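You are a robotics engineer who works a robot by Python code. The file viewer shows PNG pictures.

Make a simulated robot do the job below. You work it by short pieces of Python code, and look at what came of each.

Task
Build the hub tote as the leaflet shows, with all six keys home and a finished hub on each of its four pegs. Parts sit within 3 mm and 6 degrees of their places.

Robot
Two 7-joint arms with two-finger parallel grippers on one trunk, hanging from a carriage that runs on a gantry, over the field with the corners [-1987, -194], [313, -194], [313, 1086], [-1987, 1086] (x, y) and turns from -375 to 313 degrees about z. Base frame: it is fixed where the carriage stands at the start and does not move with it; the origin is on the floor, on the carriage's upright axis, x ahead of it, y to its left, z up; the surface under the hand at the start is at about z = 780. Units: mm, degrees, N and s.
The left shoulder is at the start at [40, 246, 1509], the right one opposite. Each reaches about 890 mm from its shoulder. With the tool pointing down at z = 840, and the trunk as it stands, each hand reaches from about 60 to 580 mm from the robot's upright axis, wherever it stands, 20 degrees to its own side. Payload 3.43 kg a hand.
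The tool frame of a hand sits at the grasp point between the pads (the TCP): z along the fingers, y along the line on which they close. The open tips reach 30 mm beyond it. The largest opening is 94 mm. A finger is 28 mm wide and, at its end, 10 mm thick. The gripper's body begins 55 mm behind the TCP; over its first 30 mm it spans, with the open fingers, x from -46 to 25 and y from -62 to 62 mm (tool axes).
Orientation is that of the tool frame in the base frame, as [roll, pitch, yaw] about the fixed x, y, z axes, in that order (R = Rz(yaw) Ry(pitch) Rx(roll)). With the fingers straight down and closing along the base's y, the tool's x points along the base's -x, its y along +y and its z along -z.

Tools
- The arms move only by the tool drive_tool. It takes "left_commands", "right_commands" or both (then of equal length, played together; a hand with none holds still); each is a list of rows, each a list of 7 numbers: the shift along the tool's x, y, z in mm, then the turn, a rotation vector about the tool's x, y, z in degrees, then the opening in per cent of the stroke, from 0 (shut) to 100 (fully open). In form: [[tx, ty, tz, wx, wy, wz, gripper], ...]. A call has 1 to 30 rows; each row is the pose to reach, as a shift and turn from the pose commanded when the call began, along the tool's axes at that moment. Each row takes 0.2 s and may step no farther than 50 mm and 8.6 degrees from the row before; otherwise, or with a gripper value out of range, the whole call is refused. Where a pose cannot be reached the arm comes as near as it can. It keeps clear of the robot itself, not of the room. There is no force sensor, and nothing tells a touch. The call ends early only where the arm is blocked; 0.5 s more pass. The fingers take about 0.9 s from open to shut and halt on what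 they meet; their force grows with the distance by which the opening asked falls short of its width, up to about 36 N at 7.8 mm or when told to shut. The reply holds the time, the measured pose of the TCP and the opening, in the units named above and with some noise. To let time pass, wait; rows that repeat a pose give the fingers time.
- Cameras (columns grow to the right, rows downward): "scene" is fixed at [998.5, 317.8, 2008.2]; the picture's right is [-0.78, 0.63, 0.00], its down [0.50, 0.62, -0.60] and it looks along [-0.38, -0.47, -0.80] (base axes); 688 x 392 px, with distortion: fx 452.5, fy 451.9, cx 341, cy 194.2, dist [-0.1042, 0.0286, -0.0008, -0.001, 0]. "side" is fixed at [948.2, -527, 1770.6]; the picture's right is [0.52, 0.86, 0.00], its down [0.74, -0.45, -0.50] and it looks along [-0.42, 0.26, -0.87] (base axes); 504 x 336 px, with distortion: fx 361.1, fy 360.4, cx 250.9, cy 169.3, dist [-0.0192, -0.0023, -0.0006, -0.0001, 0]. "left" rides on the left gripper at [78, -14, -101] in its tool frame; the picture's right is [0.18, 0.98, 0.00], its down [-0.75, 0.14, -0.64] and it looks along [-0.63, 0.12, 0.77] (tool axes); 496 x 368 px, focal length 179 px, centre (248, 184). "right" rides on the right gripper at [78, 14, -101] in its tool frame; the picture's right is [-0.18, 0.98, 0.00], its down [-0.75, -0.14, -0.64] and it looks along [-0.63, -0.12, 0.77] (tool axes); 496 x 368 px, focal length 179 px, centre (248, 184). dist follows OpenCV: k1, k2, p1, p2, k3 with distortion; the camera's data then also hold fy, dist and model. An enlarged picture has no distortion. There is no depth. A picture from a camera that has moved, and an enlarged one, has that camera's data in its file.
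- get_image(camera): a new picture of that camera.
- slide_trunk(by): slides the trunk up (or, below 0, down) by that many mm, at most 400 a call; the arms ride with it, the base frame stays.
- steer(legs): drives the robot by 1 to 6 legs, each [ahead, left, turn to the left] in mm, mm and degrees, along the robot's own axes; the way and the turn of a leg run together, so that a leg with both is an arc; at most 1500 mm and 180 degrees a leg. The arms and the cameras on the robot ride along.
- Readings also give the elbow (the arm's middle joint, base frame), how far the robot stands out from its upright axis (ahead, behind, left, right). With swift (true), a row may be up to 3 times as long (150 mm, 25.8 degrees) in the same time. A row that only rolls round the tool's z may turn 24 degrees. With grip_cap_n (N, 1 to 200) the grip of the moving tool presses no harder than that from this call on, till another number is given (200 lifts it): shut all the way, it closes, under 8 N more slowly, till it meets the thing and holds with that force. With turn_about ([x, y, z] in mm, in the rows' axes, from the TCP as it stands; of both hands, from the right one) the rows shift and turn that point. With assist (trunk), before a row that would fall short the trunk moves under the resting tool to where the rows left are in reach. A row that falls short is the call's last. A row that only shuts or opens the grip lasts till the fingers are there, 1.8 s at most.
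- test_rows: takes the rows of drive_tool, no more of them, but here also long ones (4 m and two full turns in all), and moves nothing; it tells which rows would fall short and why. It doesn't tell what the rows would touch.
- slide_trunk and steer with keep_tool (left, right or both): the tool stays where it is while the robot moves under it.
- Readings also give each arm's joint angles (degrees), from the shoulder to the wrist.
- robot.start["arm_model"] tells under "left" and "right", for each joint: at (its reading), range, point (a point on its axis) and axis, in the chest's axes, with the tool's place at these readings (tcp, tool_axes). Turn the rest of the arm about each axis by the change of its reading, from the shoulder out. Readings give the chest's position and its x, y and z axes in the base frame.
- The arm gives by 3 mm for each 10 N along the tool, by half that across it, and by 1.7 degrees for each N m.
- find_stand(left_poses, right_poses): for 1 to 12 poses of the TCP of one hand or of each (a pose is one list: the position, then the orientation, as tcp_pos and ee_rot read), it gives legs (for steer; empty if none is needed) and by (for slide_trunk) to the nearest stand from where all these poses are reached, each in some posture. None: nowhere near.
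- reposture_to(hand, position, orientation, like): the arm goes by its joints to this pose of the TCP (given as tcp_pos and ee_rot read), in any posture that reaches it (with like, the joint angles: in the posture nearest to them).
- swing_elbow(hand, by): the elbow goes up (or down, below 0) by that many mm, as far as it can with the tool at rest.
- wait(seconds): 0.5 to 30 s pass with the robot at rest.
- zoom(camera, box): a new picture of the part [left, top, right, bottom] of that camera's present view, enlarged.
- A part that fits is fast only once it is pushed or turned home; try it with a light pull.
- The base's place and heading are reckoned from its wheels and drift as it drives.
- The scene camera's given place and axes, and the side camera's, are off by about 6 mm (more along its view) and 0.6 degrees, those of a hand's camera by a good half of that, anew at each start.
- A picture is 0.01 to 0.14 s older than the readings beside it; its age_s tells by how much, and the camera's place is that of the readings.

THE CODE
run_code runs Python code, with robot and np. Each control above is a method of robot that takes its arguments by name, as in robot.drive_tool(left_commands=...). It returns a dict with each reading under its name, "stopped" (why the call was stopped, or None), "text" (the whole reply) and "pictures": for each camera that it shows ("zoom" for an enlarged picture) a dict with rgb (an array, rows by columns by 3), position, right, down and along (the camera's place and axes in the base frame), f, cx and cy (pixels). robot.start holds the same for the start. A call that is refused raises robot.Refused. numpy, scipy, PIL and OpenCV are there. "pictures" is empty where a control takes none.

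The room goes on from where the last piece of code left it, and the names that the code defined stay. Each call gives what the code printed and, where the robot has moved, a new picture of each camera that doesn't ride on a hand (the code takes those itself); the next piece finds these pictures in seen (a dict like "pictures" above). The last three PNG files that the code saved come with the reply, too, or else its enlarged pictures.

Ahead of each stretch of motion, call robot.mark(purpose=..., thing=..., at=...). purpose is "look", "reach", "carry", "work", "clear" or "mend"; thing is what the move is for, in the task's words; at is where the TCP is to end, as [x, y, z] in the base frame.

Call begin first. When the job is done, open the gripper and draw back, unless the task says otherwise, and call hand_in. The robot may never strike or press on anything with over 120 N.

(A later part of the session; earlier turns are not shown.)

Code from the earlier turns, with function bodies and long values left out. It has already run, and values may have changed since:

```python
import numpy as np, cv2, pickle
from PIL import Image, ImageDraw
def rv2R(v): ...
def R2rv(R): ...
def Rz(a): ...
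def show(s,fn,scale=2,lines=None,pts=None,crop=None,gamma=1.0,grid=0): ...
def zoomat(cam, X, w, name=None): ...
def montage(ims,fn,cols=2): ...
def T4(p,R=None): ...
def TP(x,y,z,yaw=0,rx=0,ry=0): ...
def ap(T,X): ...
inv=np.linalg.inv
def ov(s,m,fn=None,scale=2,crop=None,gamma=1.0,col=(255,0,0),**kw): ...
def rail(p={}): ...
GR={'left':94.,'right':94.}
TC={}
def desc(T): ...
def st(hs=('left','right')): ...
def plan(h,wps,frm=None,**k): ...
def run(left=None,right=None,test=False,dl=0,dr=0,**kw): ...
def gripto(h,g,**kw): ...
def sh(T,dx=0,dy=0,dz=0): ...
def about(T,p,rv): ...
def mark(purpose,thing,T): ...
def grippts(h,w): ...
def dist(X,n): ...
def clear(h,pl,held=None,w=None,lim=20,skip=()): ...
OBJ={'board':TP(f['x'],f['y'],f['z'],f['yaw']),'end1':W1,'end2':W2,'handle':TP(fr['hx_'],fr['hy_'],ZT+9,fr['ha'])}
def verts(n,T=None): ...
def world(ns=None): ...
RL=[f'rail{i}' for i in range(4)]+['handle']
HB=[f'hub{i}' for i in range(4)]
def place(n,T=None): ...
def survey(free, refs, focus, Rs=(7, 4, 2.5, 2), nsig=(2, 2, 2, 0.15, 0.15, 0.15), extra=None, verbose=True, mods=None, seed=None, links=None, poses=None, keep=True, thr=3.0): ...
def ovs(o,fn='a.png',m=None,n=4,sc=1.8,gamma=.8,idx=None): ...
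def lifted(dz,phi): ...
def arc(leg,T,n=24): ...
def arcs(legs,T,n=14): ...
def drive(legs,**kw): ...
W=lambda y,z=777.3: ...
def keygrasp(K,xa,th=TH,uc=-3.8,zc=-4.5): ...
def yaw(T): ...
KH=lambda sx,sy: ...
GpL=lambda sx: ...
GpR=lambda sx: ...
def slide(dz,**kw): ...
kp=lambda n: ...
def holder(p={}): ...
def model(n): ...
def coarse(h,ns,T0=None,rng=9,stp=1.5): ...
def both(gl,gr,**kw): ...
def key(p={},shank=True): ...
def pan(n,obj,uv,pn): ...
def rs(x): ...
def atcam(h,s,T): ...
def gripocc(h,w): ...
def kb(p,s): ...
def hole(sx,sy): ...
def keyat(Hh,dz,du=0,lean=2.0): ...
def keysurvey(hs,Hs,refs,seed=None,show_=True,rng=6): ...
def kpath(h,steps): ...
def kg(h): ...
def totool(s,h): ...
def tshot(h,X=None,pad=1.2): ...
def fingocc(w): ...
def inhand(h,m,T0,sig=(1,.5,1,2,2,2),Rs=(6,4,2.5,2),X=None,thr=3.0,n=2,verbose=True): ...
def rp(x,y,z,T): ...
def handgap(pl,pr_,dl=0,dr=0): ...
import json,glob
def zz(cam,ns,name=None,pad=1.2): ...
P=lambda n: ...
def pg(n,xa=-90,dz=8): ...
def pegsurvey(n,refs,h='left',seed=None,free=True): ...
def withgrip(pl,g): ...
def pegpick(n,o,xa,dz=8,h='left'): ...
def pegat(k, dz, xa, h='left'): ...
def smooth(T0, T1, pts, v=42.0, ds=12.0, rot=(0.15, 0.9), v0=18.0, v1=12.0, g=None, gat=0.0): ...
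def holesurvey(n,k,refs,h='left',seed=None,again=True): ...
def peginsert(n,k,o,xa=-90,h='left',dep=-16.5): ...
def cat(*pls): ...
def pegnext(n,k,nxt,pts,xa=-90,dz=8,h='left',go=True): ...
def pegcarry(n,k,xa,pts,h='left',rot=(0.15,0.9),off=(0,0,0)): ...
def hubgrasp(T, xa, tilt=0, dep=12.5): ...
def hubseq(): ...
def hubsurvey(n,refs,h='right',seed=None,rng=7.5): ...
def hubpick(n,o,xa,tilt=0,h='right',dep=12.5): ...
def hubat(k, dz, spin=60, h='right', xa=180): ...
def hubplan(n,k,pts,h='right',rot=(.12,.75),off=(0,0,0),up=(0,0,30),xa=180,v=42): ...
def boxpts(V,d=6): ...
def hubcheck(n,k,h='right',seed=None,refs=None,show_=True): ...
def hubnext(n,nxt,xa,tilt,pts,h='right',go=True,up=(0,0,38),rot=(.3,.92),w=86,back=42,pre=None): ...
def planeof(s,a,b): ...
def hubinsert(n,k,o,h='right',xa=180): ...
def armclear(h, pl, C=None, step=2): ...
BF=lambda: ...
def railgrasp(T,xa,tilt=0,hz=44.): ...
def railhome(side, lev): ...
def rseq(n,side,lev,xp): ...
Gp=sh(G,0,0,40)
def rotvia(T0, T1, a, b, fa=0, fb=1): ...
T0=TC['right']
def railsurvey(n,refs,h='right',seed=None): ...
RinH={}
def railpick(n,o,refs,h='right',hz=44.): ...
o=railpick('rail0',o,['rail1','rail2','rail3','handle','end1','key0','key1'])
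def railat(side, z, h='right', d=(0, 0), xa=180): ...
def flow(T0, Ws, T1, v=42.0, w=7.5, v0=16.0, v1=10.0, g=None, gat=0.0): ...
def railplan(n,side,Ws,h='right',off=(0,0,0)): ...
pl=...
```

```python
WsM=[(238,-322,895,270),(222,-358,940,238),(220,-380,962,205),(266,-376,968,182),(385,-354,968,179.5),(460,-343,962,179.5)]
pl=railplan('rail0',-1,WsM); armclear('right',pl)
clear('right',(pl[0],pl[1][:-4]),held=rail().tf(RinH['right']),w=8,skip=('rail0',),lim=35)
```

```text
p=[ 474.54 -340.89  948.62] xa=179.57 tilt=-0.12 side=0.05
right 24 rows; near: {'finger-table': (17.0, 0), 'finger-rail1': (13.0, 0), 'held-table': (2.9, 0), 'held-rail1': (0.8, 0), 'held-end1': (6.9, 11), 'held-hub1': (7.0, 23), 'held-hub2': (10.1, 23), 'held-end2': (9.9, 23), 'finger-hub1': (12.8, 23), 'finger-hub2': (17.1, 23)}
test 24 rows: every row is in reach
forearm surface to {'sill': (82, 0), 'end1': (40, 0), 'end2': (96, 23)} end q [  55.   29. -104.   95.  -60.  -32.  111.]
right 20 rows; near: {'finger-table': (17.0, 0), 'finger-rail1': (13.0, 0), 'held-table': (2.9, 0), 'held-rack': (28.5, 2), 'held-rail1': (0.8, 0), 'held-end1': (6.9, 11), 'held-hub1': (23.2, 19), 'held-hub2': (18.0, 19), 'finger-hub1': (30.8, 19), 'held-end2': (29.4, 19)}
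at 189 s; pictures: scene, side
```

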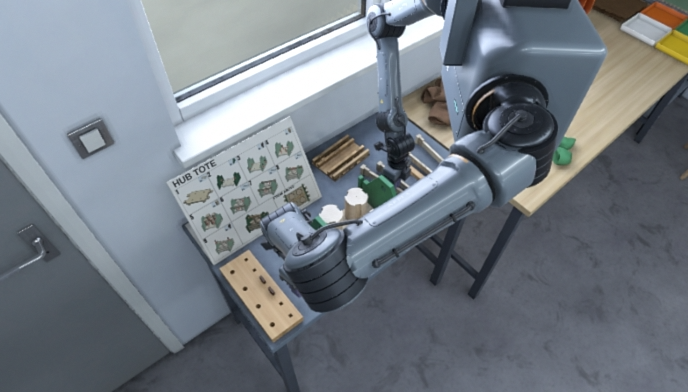

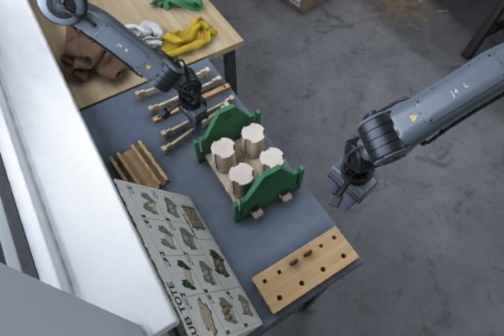

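```python
def mindist(h,pl,held,n):
    X=np.concatenate([boxpts(V) for V in held.S]); return min(dist(ap(T,X),n) for T,g in pl[1])
WsM=[(232,-322,895,270),(205,-357,940,238),(200,-378,962,205),(252,-375,968,181),(385,-354,968,179.5),(460,-343,962,179.5)]
pl=railplan('rail0',-1,WsM); d=mindist('right',(pl[0],pl[1][:-4]),rail().tf(RinH['right']),'end1'); print(d)
def railcheck(n,side,h='right',seed=None,refs=None):
    RinH[h],im=inhand(h,rail(),RinH[h],sig=(.5,0,.3,.3,.3,.5),X=ap(RinH[h],[[0,-100,0],[0,60,0],[0,-100,36],[0,60,36]]),verbose=False)
    refs=refs or ['board','end1','end2']+HB+[m for m in RL if m!=n and P(m)[0]>400]
    OBJ[n]=TC[h]@RinH[h]; sd=coarse(h,refs,rng=7.5) if seed is None else seed; OBJ[n]=sd@RinH[h]
    o=survey({},refs,{h:[None]},nsig=(1.5,1.5,1.5,.2,.2,.3),Rs=(4,3,2.5,2),seed={h:sd},verbose=False)
    OBJ[n]=o[h]@RinH[h]; Hm=railhome(side,0)
    def rep(t):
        E_=ap(OBJ[n],[[0,-117,0],[0,117,0]]); E_=E_[np.argsort(E_[:,0])]; d=(E_-Hm[:3,3])@Hm[:3,:3]
        print(t,'-x neck: across %.2f z %.1f | +x neck: across %.2f z %.1f | along %.2f'%(-d[0,0],E_[0,2],-d[1,0],E_[1,2],d[:,1].mean()))
    rep('hand camera'); o['hand']=OBJ[n].copy(); ends=[ap(OBJ[n],[[x,y*k,z] for x in(-20,20) for y in(95,145) for z in(-25,36)]) for k in(1,-1)]
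    o2=survey({n:(1,1,.3,.2,.2,.3)},['end1','end2']+HB,{'side':ends,'scene':ends},Rs=(4,2.5,2),verbose=False,keep=False)
    OBJ[n]=o2[n]; rep('fixed cameras'); o['fixed']=o2[n]
    montage([ov(s,world(),None,800/s['rgb'].shape[1],gamma=.8) for s in o['views'][:1]+o2['views']],'a.png'); return o
if d>=18:
    mark('carry','rail',pl[1][-1][0]); run(right=pl); st(['right']); o=railcheck('rail0',-1)
```

```text
p=[ 474.54 -340.89  948.62] xa=179.57 tilt=-0.12 side=0.05
right 24 rows; near: {'finger-table': (17.2, 0), 'finger-rail1': (13.2, 0), 'held-table': (3.1, 0), 'held-rail1': (0.8, 0), 'held-end1': (10.2, 23), 'held-hub1': (7.0, 23), 'held-hub2': (10.1, 23), 'held-end2': (9.9, 23), 'finger-hub1': (12.8, 23), 'finger-hub2': (17.1, 23)}
test 24 rows: every row is in reach
20.230479635393863
right p=[ 473.55 -340.1   954.3 ] xa=180.00 tilt=-0.00 side=-0.00 w 6.8 q [50.0, 30.2, -95.7, 95.5, -65.0, -36.2, 108.6]
t 193.6 chest [304.7, -34.6, 1524.2] base [304.0, -34.8, -40.4]
right coarse (np.float64(12.070201589938899), array([-1.5,  1.5,  3. ]))
right seen p=[ 474.22 -339.26  951.93] xa=179.81 tilt=-0.25 side=0.07 minus commanded [-0.32  1.63  3.3 ] [0.03 0.12 0.25]
hand camera -x neck: across 1.20 z 908.0 | +x neck: across 1.89 z 908.2 | along -0.43
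rail0 [ 475.96 -340.55  908.24] yaw=-90.15 up=[ 0.14 -0.17]
fixed cameras -x neck: across -0.39 z 908.5 | +x neck: across 0.96 z 908.0 | along 0.16
at 194 s; pictures: scene, side, a.png
```

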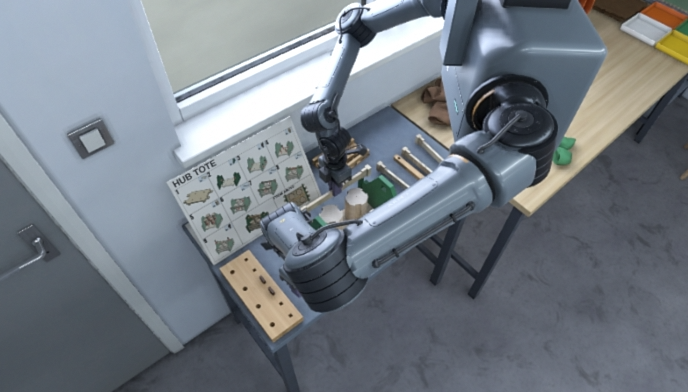

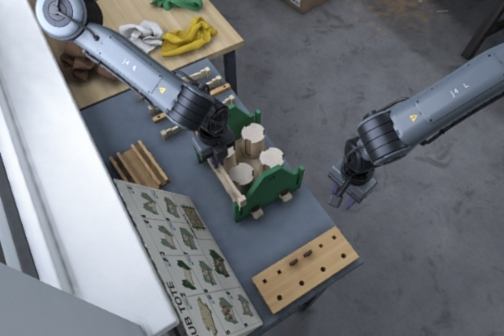

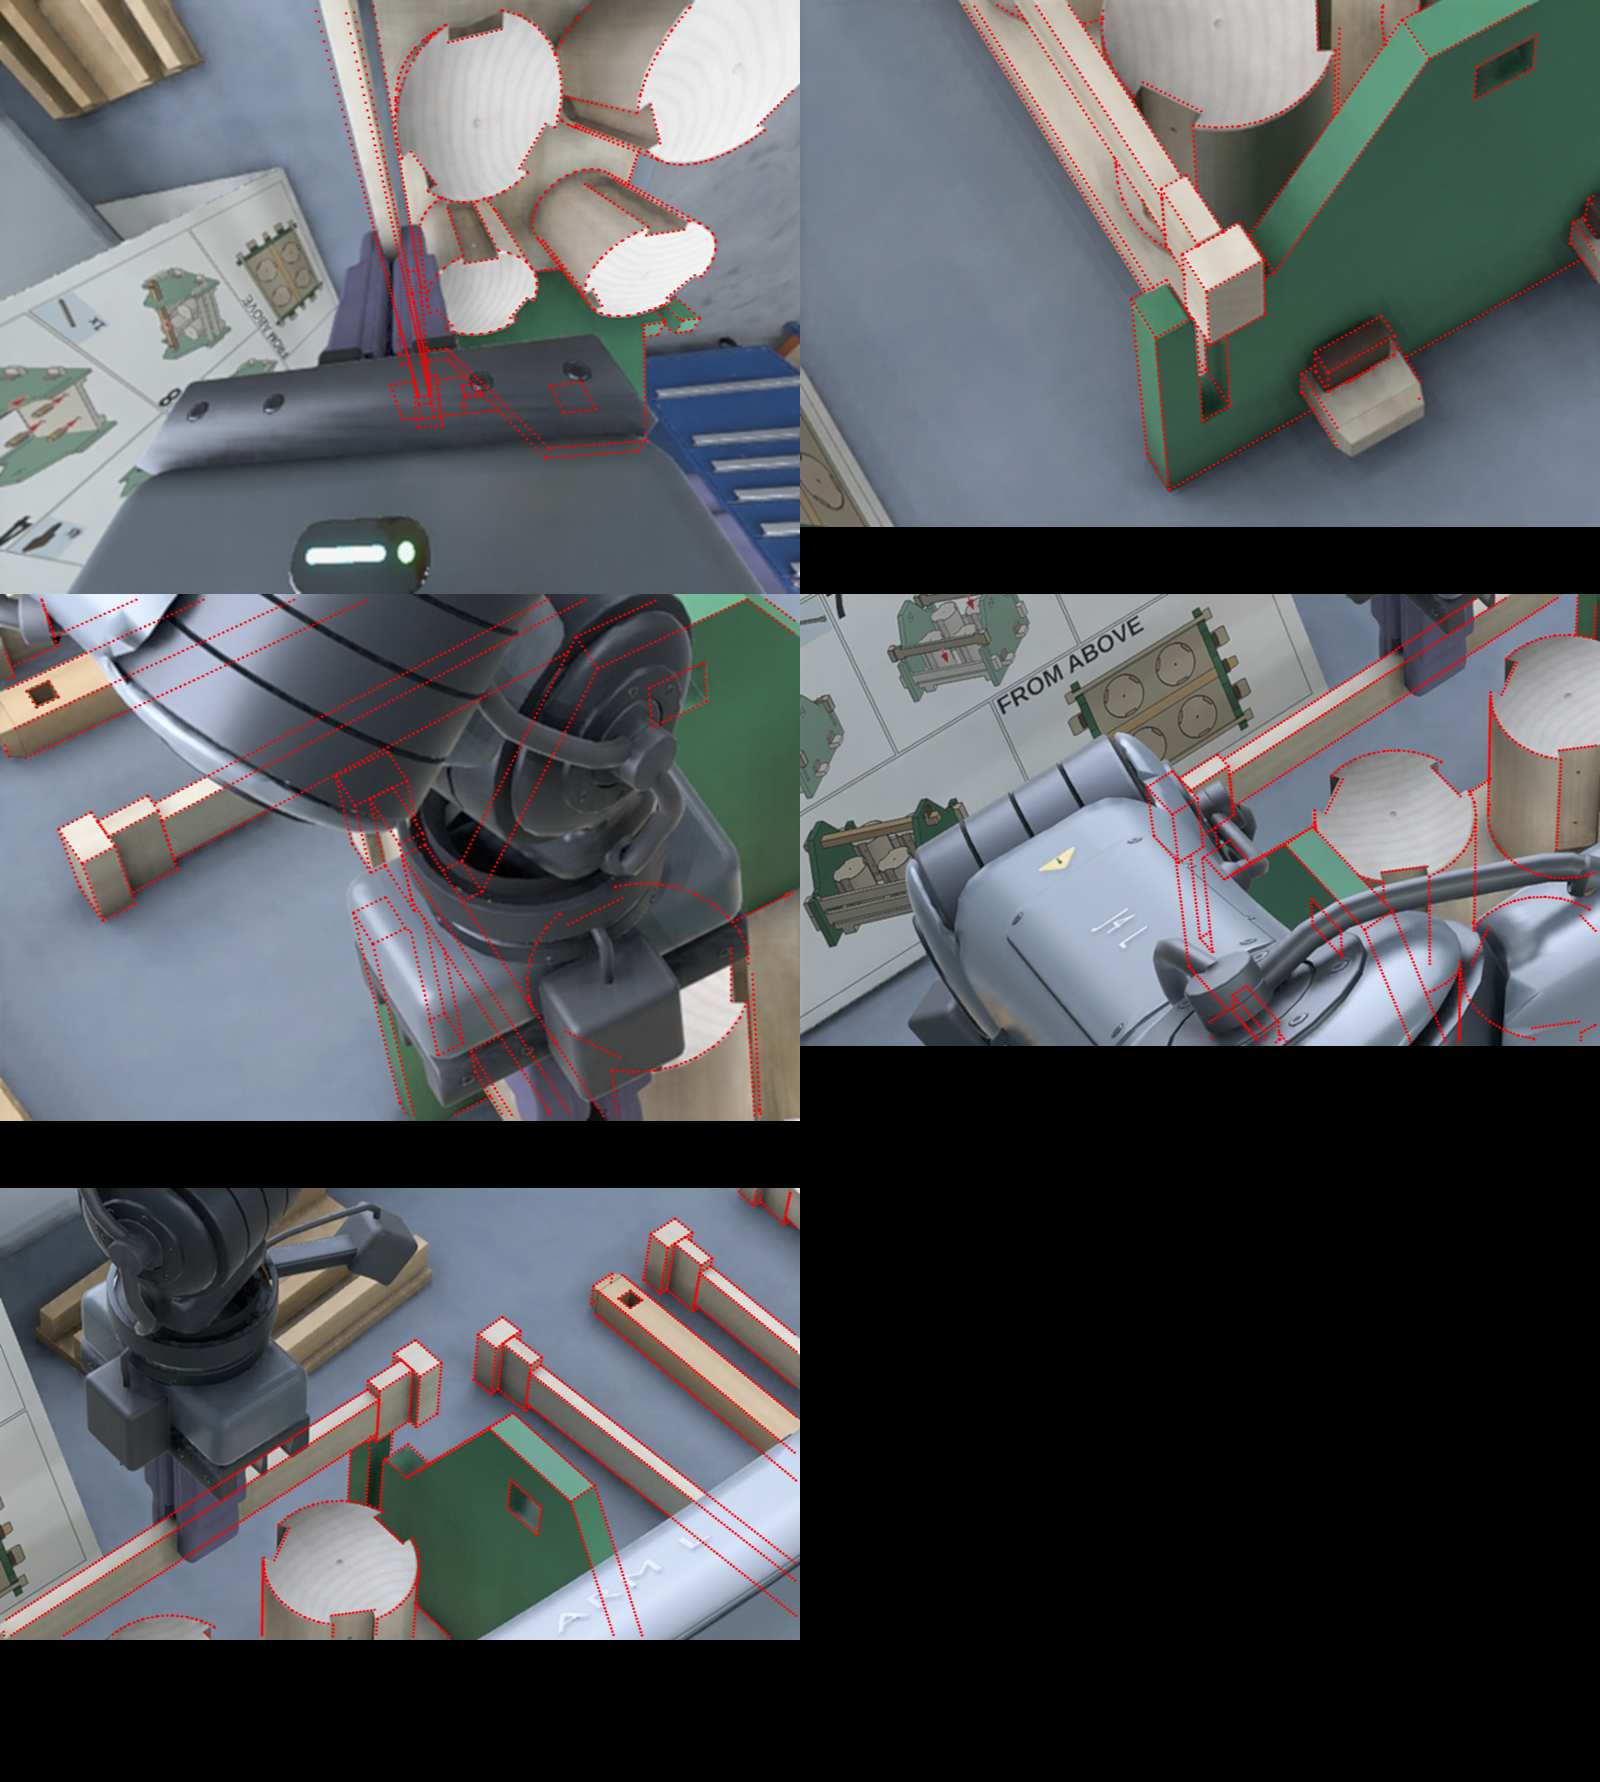

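```python
ims=[]
for c,X in(('side',[594,-149,895]),('side',[594,-341,900]),('scene',[359,-341,900]),('side',[359,-148,895])):
    s=zoomat(c,X,60); ims.append(show(s,None,800/s['rgb'].shape[1],gamma=.8))
montage(ims,'a.png')
old=[np.array(Image.open(f).convert('RGB')) for f in sorted(glob.glob('pics/*_zoom.png'))[-1:]]
def railrel(n,side,o=None,show_=False):
    ends=[ap(OBJ[n],[[x,y*k,z] for x in(-30,30) for y in(85,145) for z in(-70,36)]) for k in(1,-1)]
    o2=survey({n:(1.5,1.5,.3,.15,.15,.4),'end1':(.7,.7,.1,0,0,0),'end2':(.7,.7,.1,0,0,0)},[],{'side':ends,'scene':ends},Rs=(4,2.5,2),verbose=False,keep=False)
    out=[]
    for e in('end1','end2'):
        Pn=ap(inv(o2[e])@o2[n],[[0,-117,0],[0,117,0]]); i=np.abs(Pn[:,1]).argmin(); k=(-1,1)[i]
        Hd=ap(inv(o2[e])@o2[n],[0,126*k,0]); out.append(((abs(Pn[i,0])-96.1)*side,abs(Hd[1])-7,Pn[i,2]))
        print(e,'neck across(+y) %.2f head gap %.2f height %.1f'%out[-1],'end shift',o2[e][:3,3]-P(e))
    return np.array(out),o2
for i in range(2): r,o2=railrel('rail0',-1)
```

```text
rail0 [ 475.94 -340.57  908.24] yaw=-90.12 up=[ 0.1  -0.15]
end1 [ 359.53 -244.26  776.76] yaw=89.51 up=[0.02 0.01]
end2 [ 594.33 -245.48  777.06] yaw=89.50 up=[0.03 0.01]
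end1 neck across(+y) 0.02 head gap 1.81 height 131.7 end shift [ 0.3   0.1  -0.05]
end2 neck across(+y) 0.73 head gap 1.37 height 131.0 end shift [ 0.38 -0.36  0.  ]
rail0 [ 475.94 -340.57  908.24] yaw=-90.12 up=[ 0.1  -0.15]
end1 [ 359.53 -244.25  776.76] yaw=89.51 up=[0.02 0.01]
end2 [ 594.34 -245.48  777.06] yaw=89.50 up=[0.03 0.01]
end1 neck across(+y) 0.01 head gap 1.81 height 131.7 end shift [ 0.3   0.11 -0.05]
end2 neck across(+y) 0.74 head gap 1.36 height 131.0 end shift [ 0.38 -0.37  0.  ]
at 194 s; pictures: a.png
```

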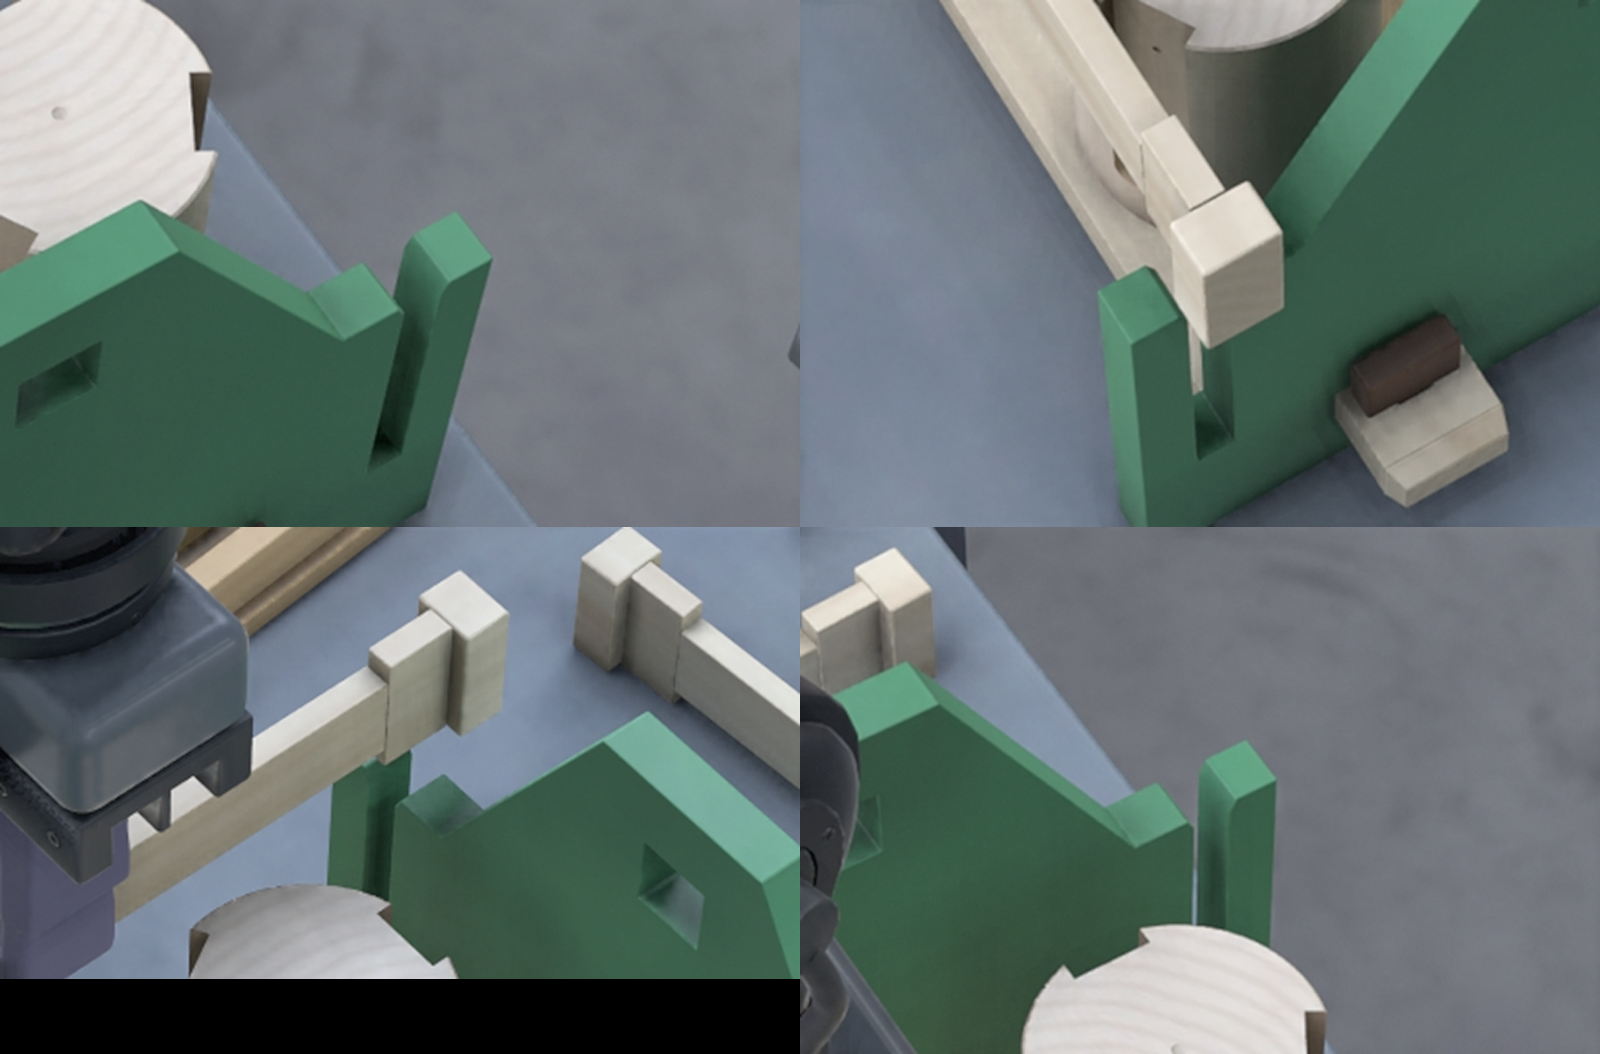

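```python
def railfuse(n,side,o,r,wf=.65,h='right'):
    # blend the hand camera's estimate with that of the fixed cameras (relative to the ends)
    T=o['hand']; Hm=railhome(side,0); E_=ap(T,[[0,-117,0],[0,117,0]]); E_=E_[np.argsort(E_[:,0])]; d=(E_-Hm[:3,3])@Hm[:3,:3]
    ah=-d[:,0]; lh=d[:,1].mean(); af=r[:,0]; lf=(r[1,1]-r[0,1])/2
    da=wf*(af-ah); dl=max(wf,.75)*(lf-lh); print('hand',ah,round(lh,2),'fixed',af,round(lf,2))
    Tn=sh(about(o[h],T[:3,3],[0,0,np.degrees((da[1]-da[0])/234)]),dl,da.mean(),0); OBJ[n]=Tn@RinH[h]; return Tn
TC['right']=railfuse('rail0',-1,o,r)
pl=plan('right',[(railat(-1,898),{'v':5}),(railat(-1,887),{'v':4.5})],sm=1)
mark('carry','rail',pl[1][-1][0]); run(right=pl); st(['right'])
o=railcheck('rail0',-1,seed=TC['right']); r,o2=railrel('rail0',-1)
```

```text
hand [1.2  1.89] -0.43 fixed [0.01 0.74] -0.23
right p=[ 474.15 -341.8   932.9 ] xa=179.70 tilt=-0.10 side=-0.40 w 6.8 q [48.4, 29.0, -96.6, 91.4, -61.2, -36.5, 104.9]
t 195.2 chest [304.7, -34.6, 1524.2] base [304.0, -34.8, -40.4]
right seen p=[ 475.59 -340.81  929.32] xa=179.77 tilt=-0.34 side=-0.20 minus commanded [ 0.93 -0.2  -1.47] [-0.02  0.05  0.12]
hand camera -x neck: across -0.56 z 885.2 | +x neck: across 0.18 z 885.6 | along 0.89
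rail0 [ 477.14 -341.97  885.47] yaw=-90.20 up=[-0.03  0.26]
fixed cameras -x neck: across -1.71 z 885.4 | +x neck: across -0.56 z 885.5 | along 1.35
rail0 [ 477.08 -341.99  885.54] yaw=-90.20 up=[-0.02  0.34]
end1 [ 359.5  -244.11  776.79] yaw=89.51 up=[0.02 0.01]
end2 [ 594.6  -245.56  777.05] yaw=89.50 up=[0.03 0.01]
end1 neck across(+y) -1.37 head gap 0.63 height 108.7 end shift [ 0.27  0.25 -0.02]
end2 neck across(+y) -0.75 head gap 2.26 height 108.5 end shift [ 0.65 -0.44 -0.01]
at 195 s; pictures: scene, side, a.png
```

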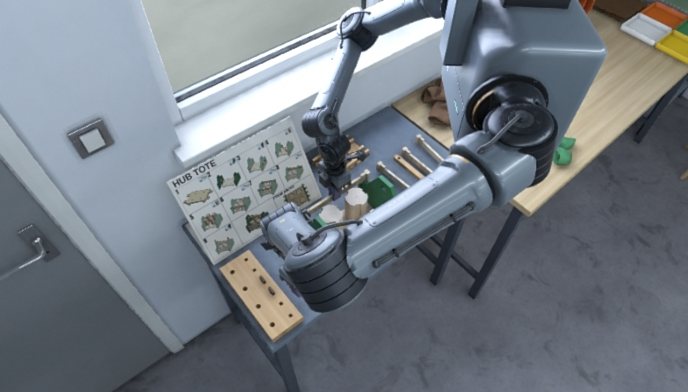

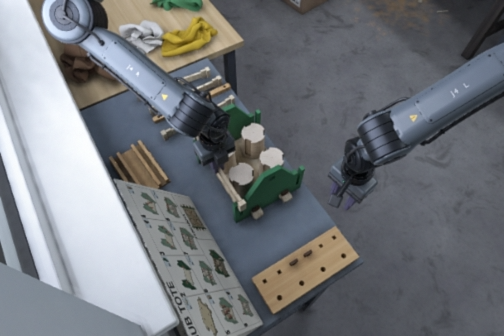

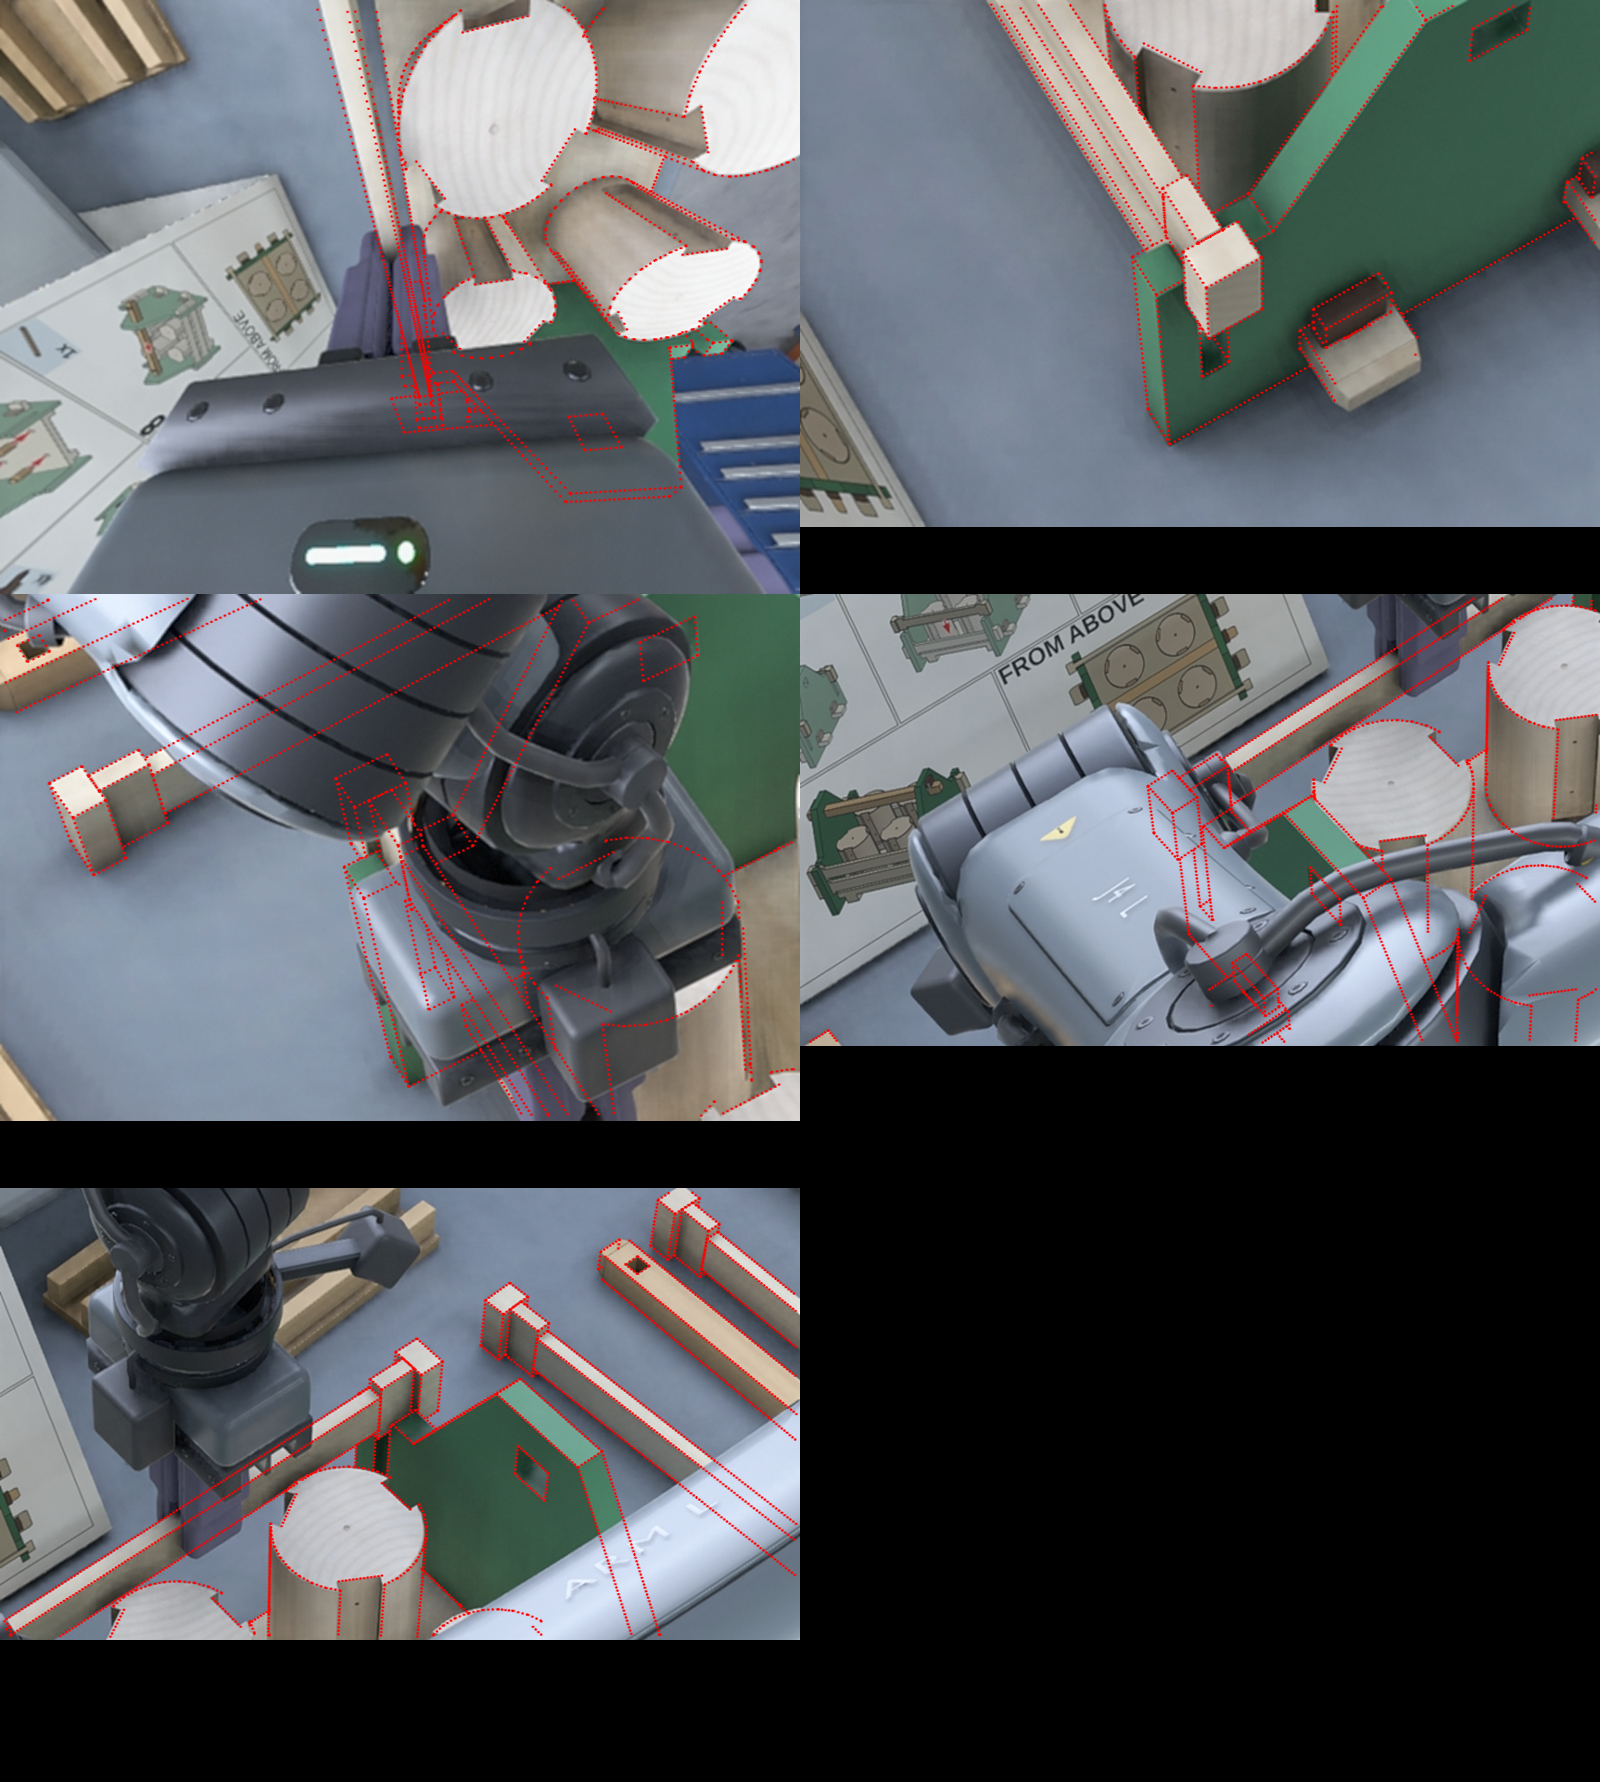

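```python
TC['right']=railfuse('rail0',-1,o,r,wf=.45)
pl=plan('right',[(railat(-1,870),{'v':12}),(railat(-1,824),{'v':16}),(railat(-1,814.6),{'v':5})],sm=1.2)
clear('right',pl,w=8,skip=('rail0',),lim=20); clear('right',(pl[1][-1][0],pl[1][-1:]),w=20,skip=('rail0',),lim=20)
mark('work','rail: press home in the slots',pl[1][-1][0]); run(right=pl); st(['right'])
o=railcheck('rail0',-1,seed=sh(TC['right'],0,0,2)); r,o2=railrel('rail0',-1)
```

```text
hand [-0.56  0.18] 0.89 fixed [-1.37 -0.75] 0.82
right 8 rows; near: {'finger-hub1': (10.2, 2), 'finger-hub2': (13.8, 4), 'body-hub1': (7.6, 7), 'body-hub2': (7.7, 7), 'body-end1': (15.8, 7), 'finger-board': (17.5, 7)}
right 1 rows; near: {'finger-board': (17.5, 0), 'finger-hub1': (6.6, 0), 'finger-hub2': (10.2, 0), 'body-end1': (15.8, 0), 'body-hub1': (4.8, 0), 'body-hub2': (7.7, 0)}
right p=[ 473.55 -340.8   864.1 ] xa=179.70 tilt=-0.10 side=-0.30 w 6.8 q [44.3, 24.2, -100.6, 77.7, -49.2, -33.6, 94.9]
t 197.1 chest [303.9, -35.6, 1524.4] base [304.0, -34.8, -40.4]
right seen p=[ 475.08 -340.22  860.66] xa=179.78 tilt=-0.39 side=-0.31 minus commanded [0.31 0.42 2.13] [-0.15 -0.03  0.19]
hand camera -x neck: across -0.09 z 816.2 | +x neck: across 0.94 z 816.9 | along 0.33
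rail0 [ 476.98 -341.11  816.55] yaw=-90.52 up=[-0.04 -0.06]
fixed cameras -x neck: across -0.19 z 816.5 | +x neck: across -0.35 z 816.6 | along 1.19
rail0 [ 477.   -341.1   816.53] yaw=-90.53 up=[-0.01 -0.09]
end1 [ 359.42 -244.27  776.81] yaw=89.51 up=[0.02 0.01]
end2 [ 594.54 -245.96  777.05] yaw=89.50 up=[0.03 0.01]
end1 neck across(+y) 0.35 head gap 0.61 height 39.7 end shift [ 0.2   0.09 -0.  ]
end2 neck across(+y) -0.12 head gap 2.27 height 39.5 end shift [ 0.58 -0.84 -0.01]
at 197 s; pictures: scene, side, a.png
```

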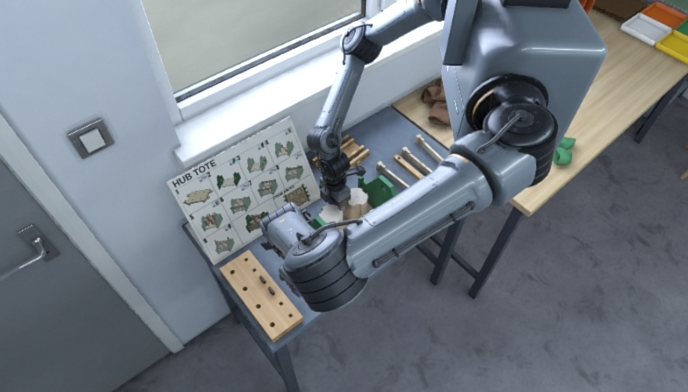

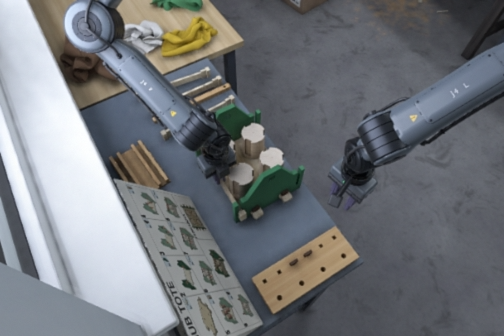

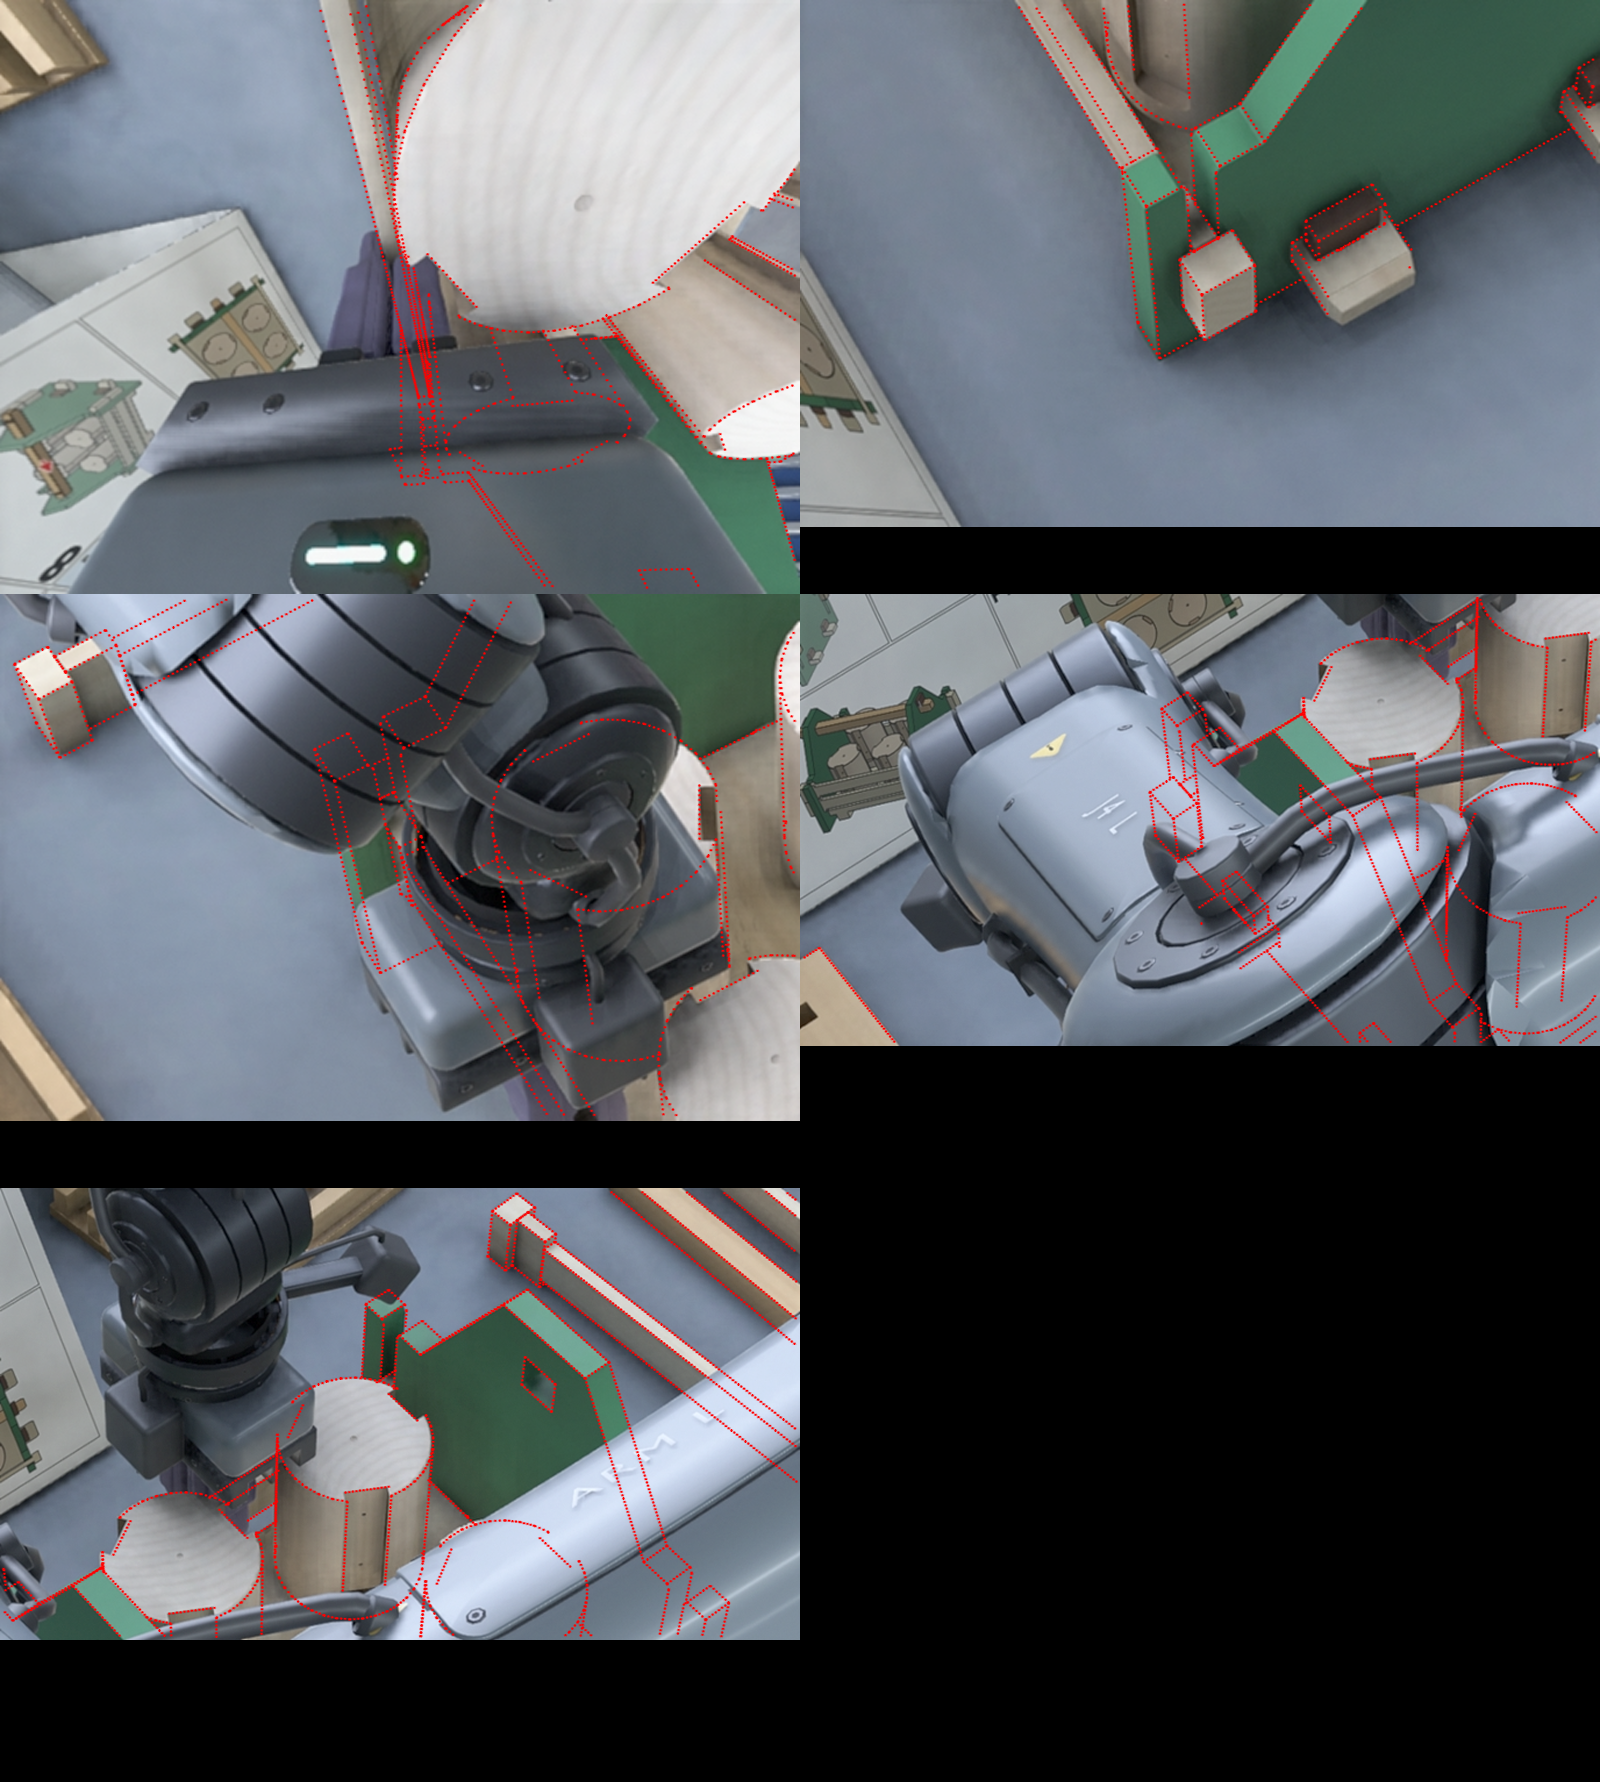

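```python
def railnext(n,nxt,Ws,h='right',go=True,w=18,w2=22,up=45):
    place(n,OBJ[n]); T0=TC[h]; G=railgrasp(OBJ[nxt],yaw(OBJ[nxt])+270); Gp=sh(G,0,0,40); g0=GR[h]; GR[h]=w
    pl=plan(h,flow(T0,[(*(T0[:3,3]+[0,0,up]),179.6)]+Ws,Gp,v=45,v0=20,v1=14,g=w2,gat=.4),sm=1.2); clear(h,pl,lim=25); clear(h,plan(h,[G],frm=Gp),w=w2,lim=14); GR[h]=g0
    run(**{h:pl},test=True)
    if go: mark('clear','rail',T0); gripto(h,w); mark('reach','rail',Gp); run(**{h:pl}); st([h])
    return pl
Ws=[(455,-346,942,183),(375,-350,960,203),(275,-325,940,240),(218,-285,895,268)]
pl=railnext('rail0','rail1',Ws,go=False); armclear('right',pl)
```

```text
right 17 rows; near: {'finger-board': (23.1, 0), 'finger-rail0': (4.5, 0), 'finger-hub1': (1.2, 2), 'finger-hub2': (10.8, 0), 'body-end1': (18.7, 0), 'body-hub1': (5.4, 0), 'body-hub2': (8.8, 0), 'finger-end1': (17.4, 7), 'finger-rail1': (24.0, 16)}
right 3 rows; near: {'finger-rail1': (7.0, 2), 'finger-table': (13.0, 2)}
test 17 rows: every row is in reach
forearm surface to {'sill': (91, 0), 'end1': (45, 0), 'end2': (46, 0)} end q [  35.   48. -125.  105.  -10.  -48.  -13.]
at 197 s; pictures: scene, side
```

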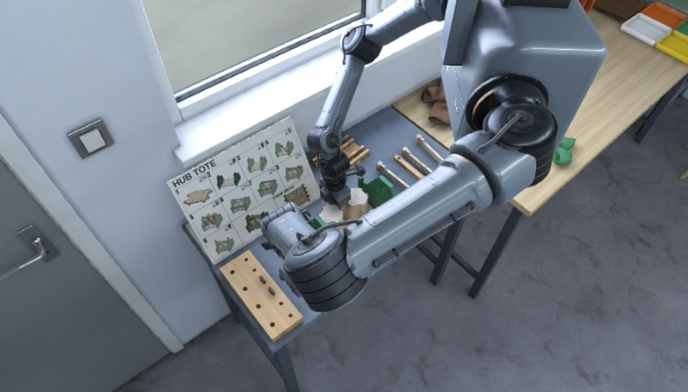

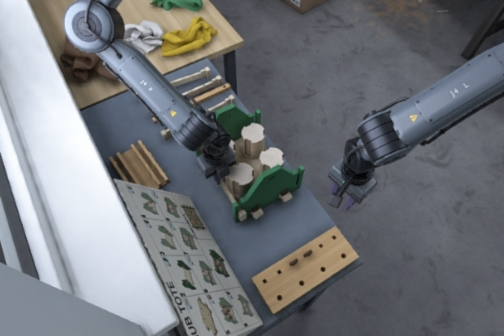

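```python
def fingdist(h,pl,w,ns,part=0):
    X=grippts(h,w)[part]; return {n:round(min(dist(ap(T,X),n) for T,g in pl[1]),1) for n in ns}
Ws=[(472,-351,932,180),(440,-358,954,188),(370,-356,962,206),(275,-325,940,241),(218,-285,895,268)]
pl=railnext('rail0','rail1',Ws,go=False,up=40); d=fingdist('right',pl,18,['hub1','hub2','rail0','end1']); print(d)
if min(d.values())>4:
    railnext('rail0','rail1',Ws,up=40); RREF=['rail2','rail3','handle','end1','key0','key1']; o=railsurvey('rail1',RREF)
```

```text
right 18 rows; near: {'finger-board': (22.6, 0), 'finger-rail0': (4.5, 0), 'finger-hub1': (7.2, 0), 'finger-hub2': (10.8, 0), 'body-end1': (18.5, 0), 'body-hub1': (5.4, 0), 'body-hub2': (8.8, 0), 'finger-end1': (22.9, 8), 'finger-rail1': (24.0, 17)}
right 3 rows; near: {'finger-rail1': (7.0, 2), 'finger-table': (13.0, 2)}
test 18 rows: every row is in reach
{'hub1': np.float64(7.2), 'hub2': np.float64(10.9), 'rail0': np.float64(4.5), 'end1': np.float64(25.5)}
right 18 rows; near: {'finger-board': (22.6, 0), 'finger-rail0': (4.5, 0), 'finger-hub1': (7.2, 0), 'finger-hub2': (10.8, 0), 'body-end1': (18.5, 0), 'body-hub1': (5.4, 0), 'body-hub2': (8.8, 0), 'finger-end1': (22.9, 8), 'finger-rail1': (24.0, 17)}
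right 3 rows; near: {'finger-rail1': (7.0, 2), 'finger-table': (13.0, 2)}
test 18 rows: every row is in reach
right p=[ 209.85 -275.48  863.7 ] xa=-87.10 tilt=-0.20 side=0.00 w 21.8 q [34.8, 48.3, -124.9, 105.4, -10.2, -48.7, -13.2]
t 201.9 chest [304.0, -35.6, 1523.9] base [304.0, -34.8, -40.4]
right coarse (np.float64(12.770327126918462), array([ 0. ,  0. , -1.5]))
rail1 [ 210.61 -276.1   776.6 ] yaw=3.10 up=[0. 0.]
right seen p=[ 210.93 -274.76  859.42] xa=-87.16 tilt=-0.21 side=0.13 minus commanded [ 0.28  1.25 -1.17] [-0.21  0.12 -0.22]
at 202 s; pictures: scene, side, a.png
```

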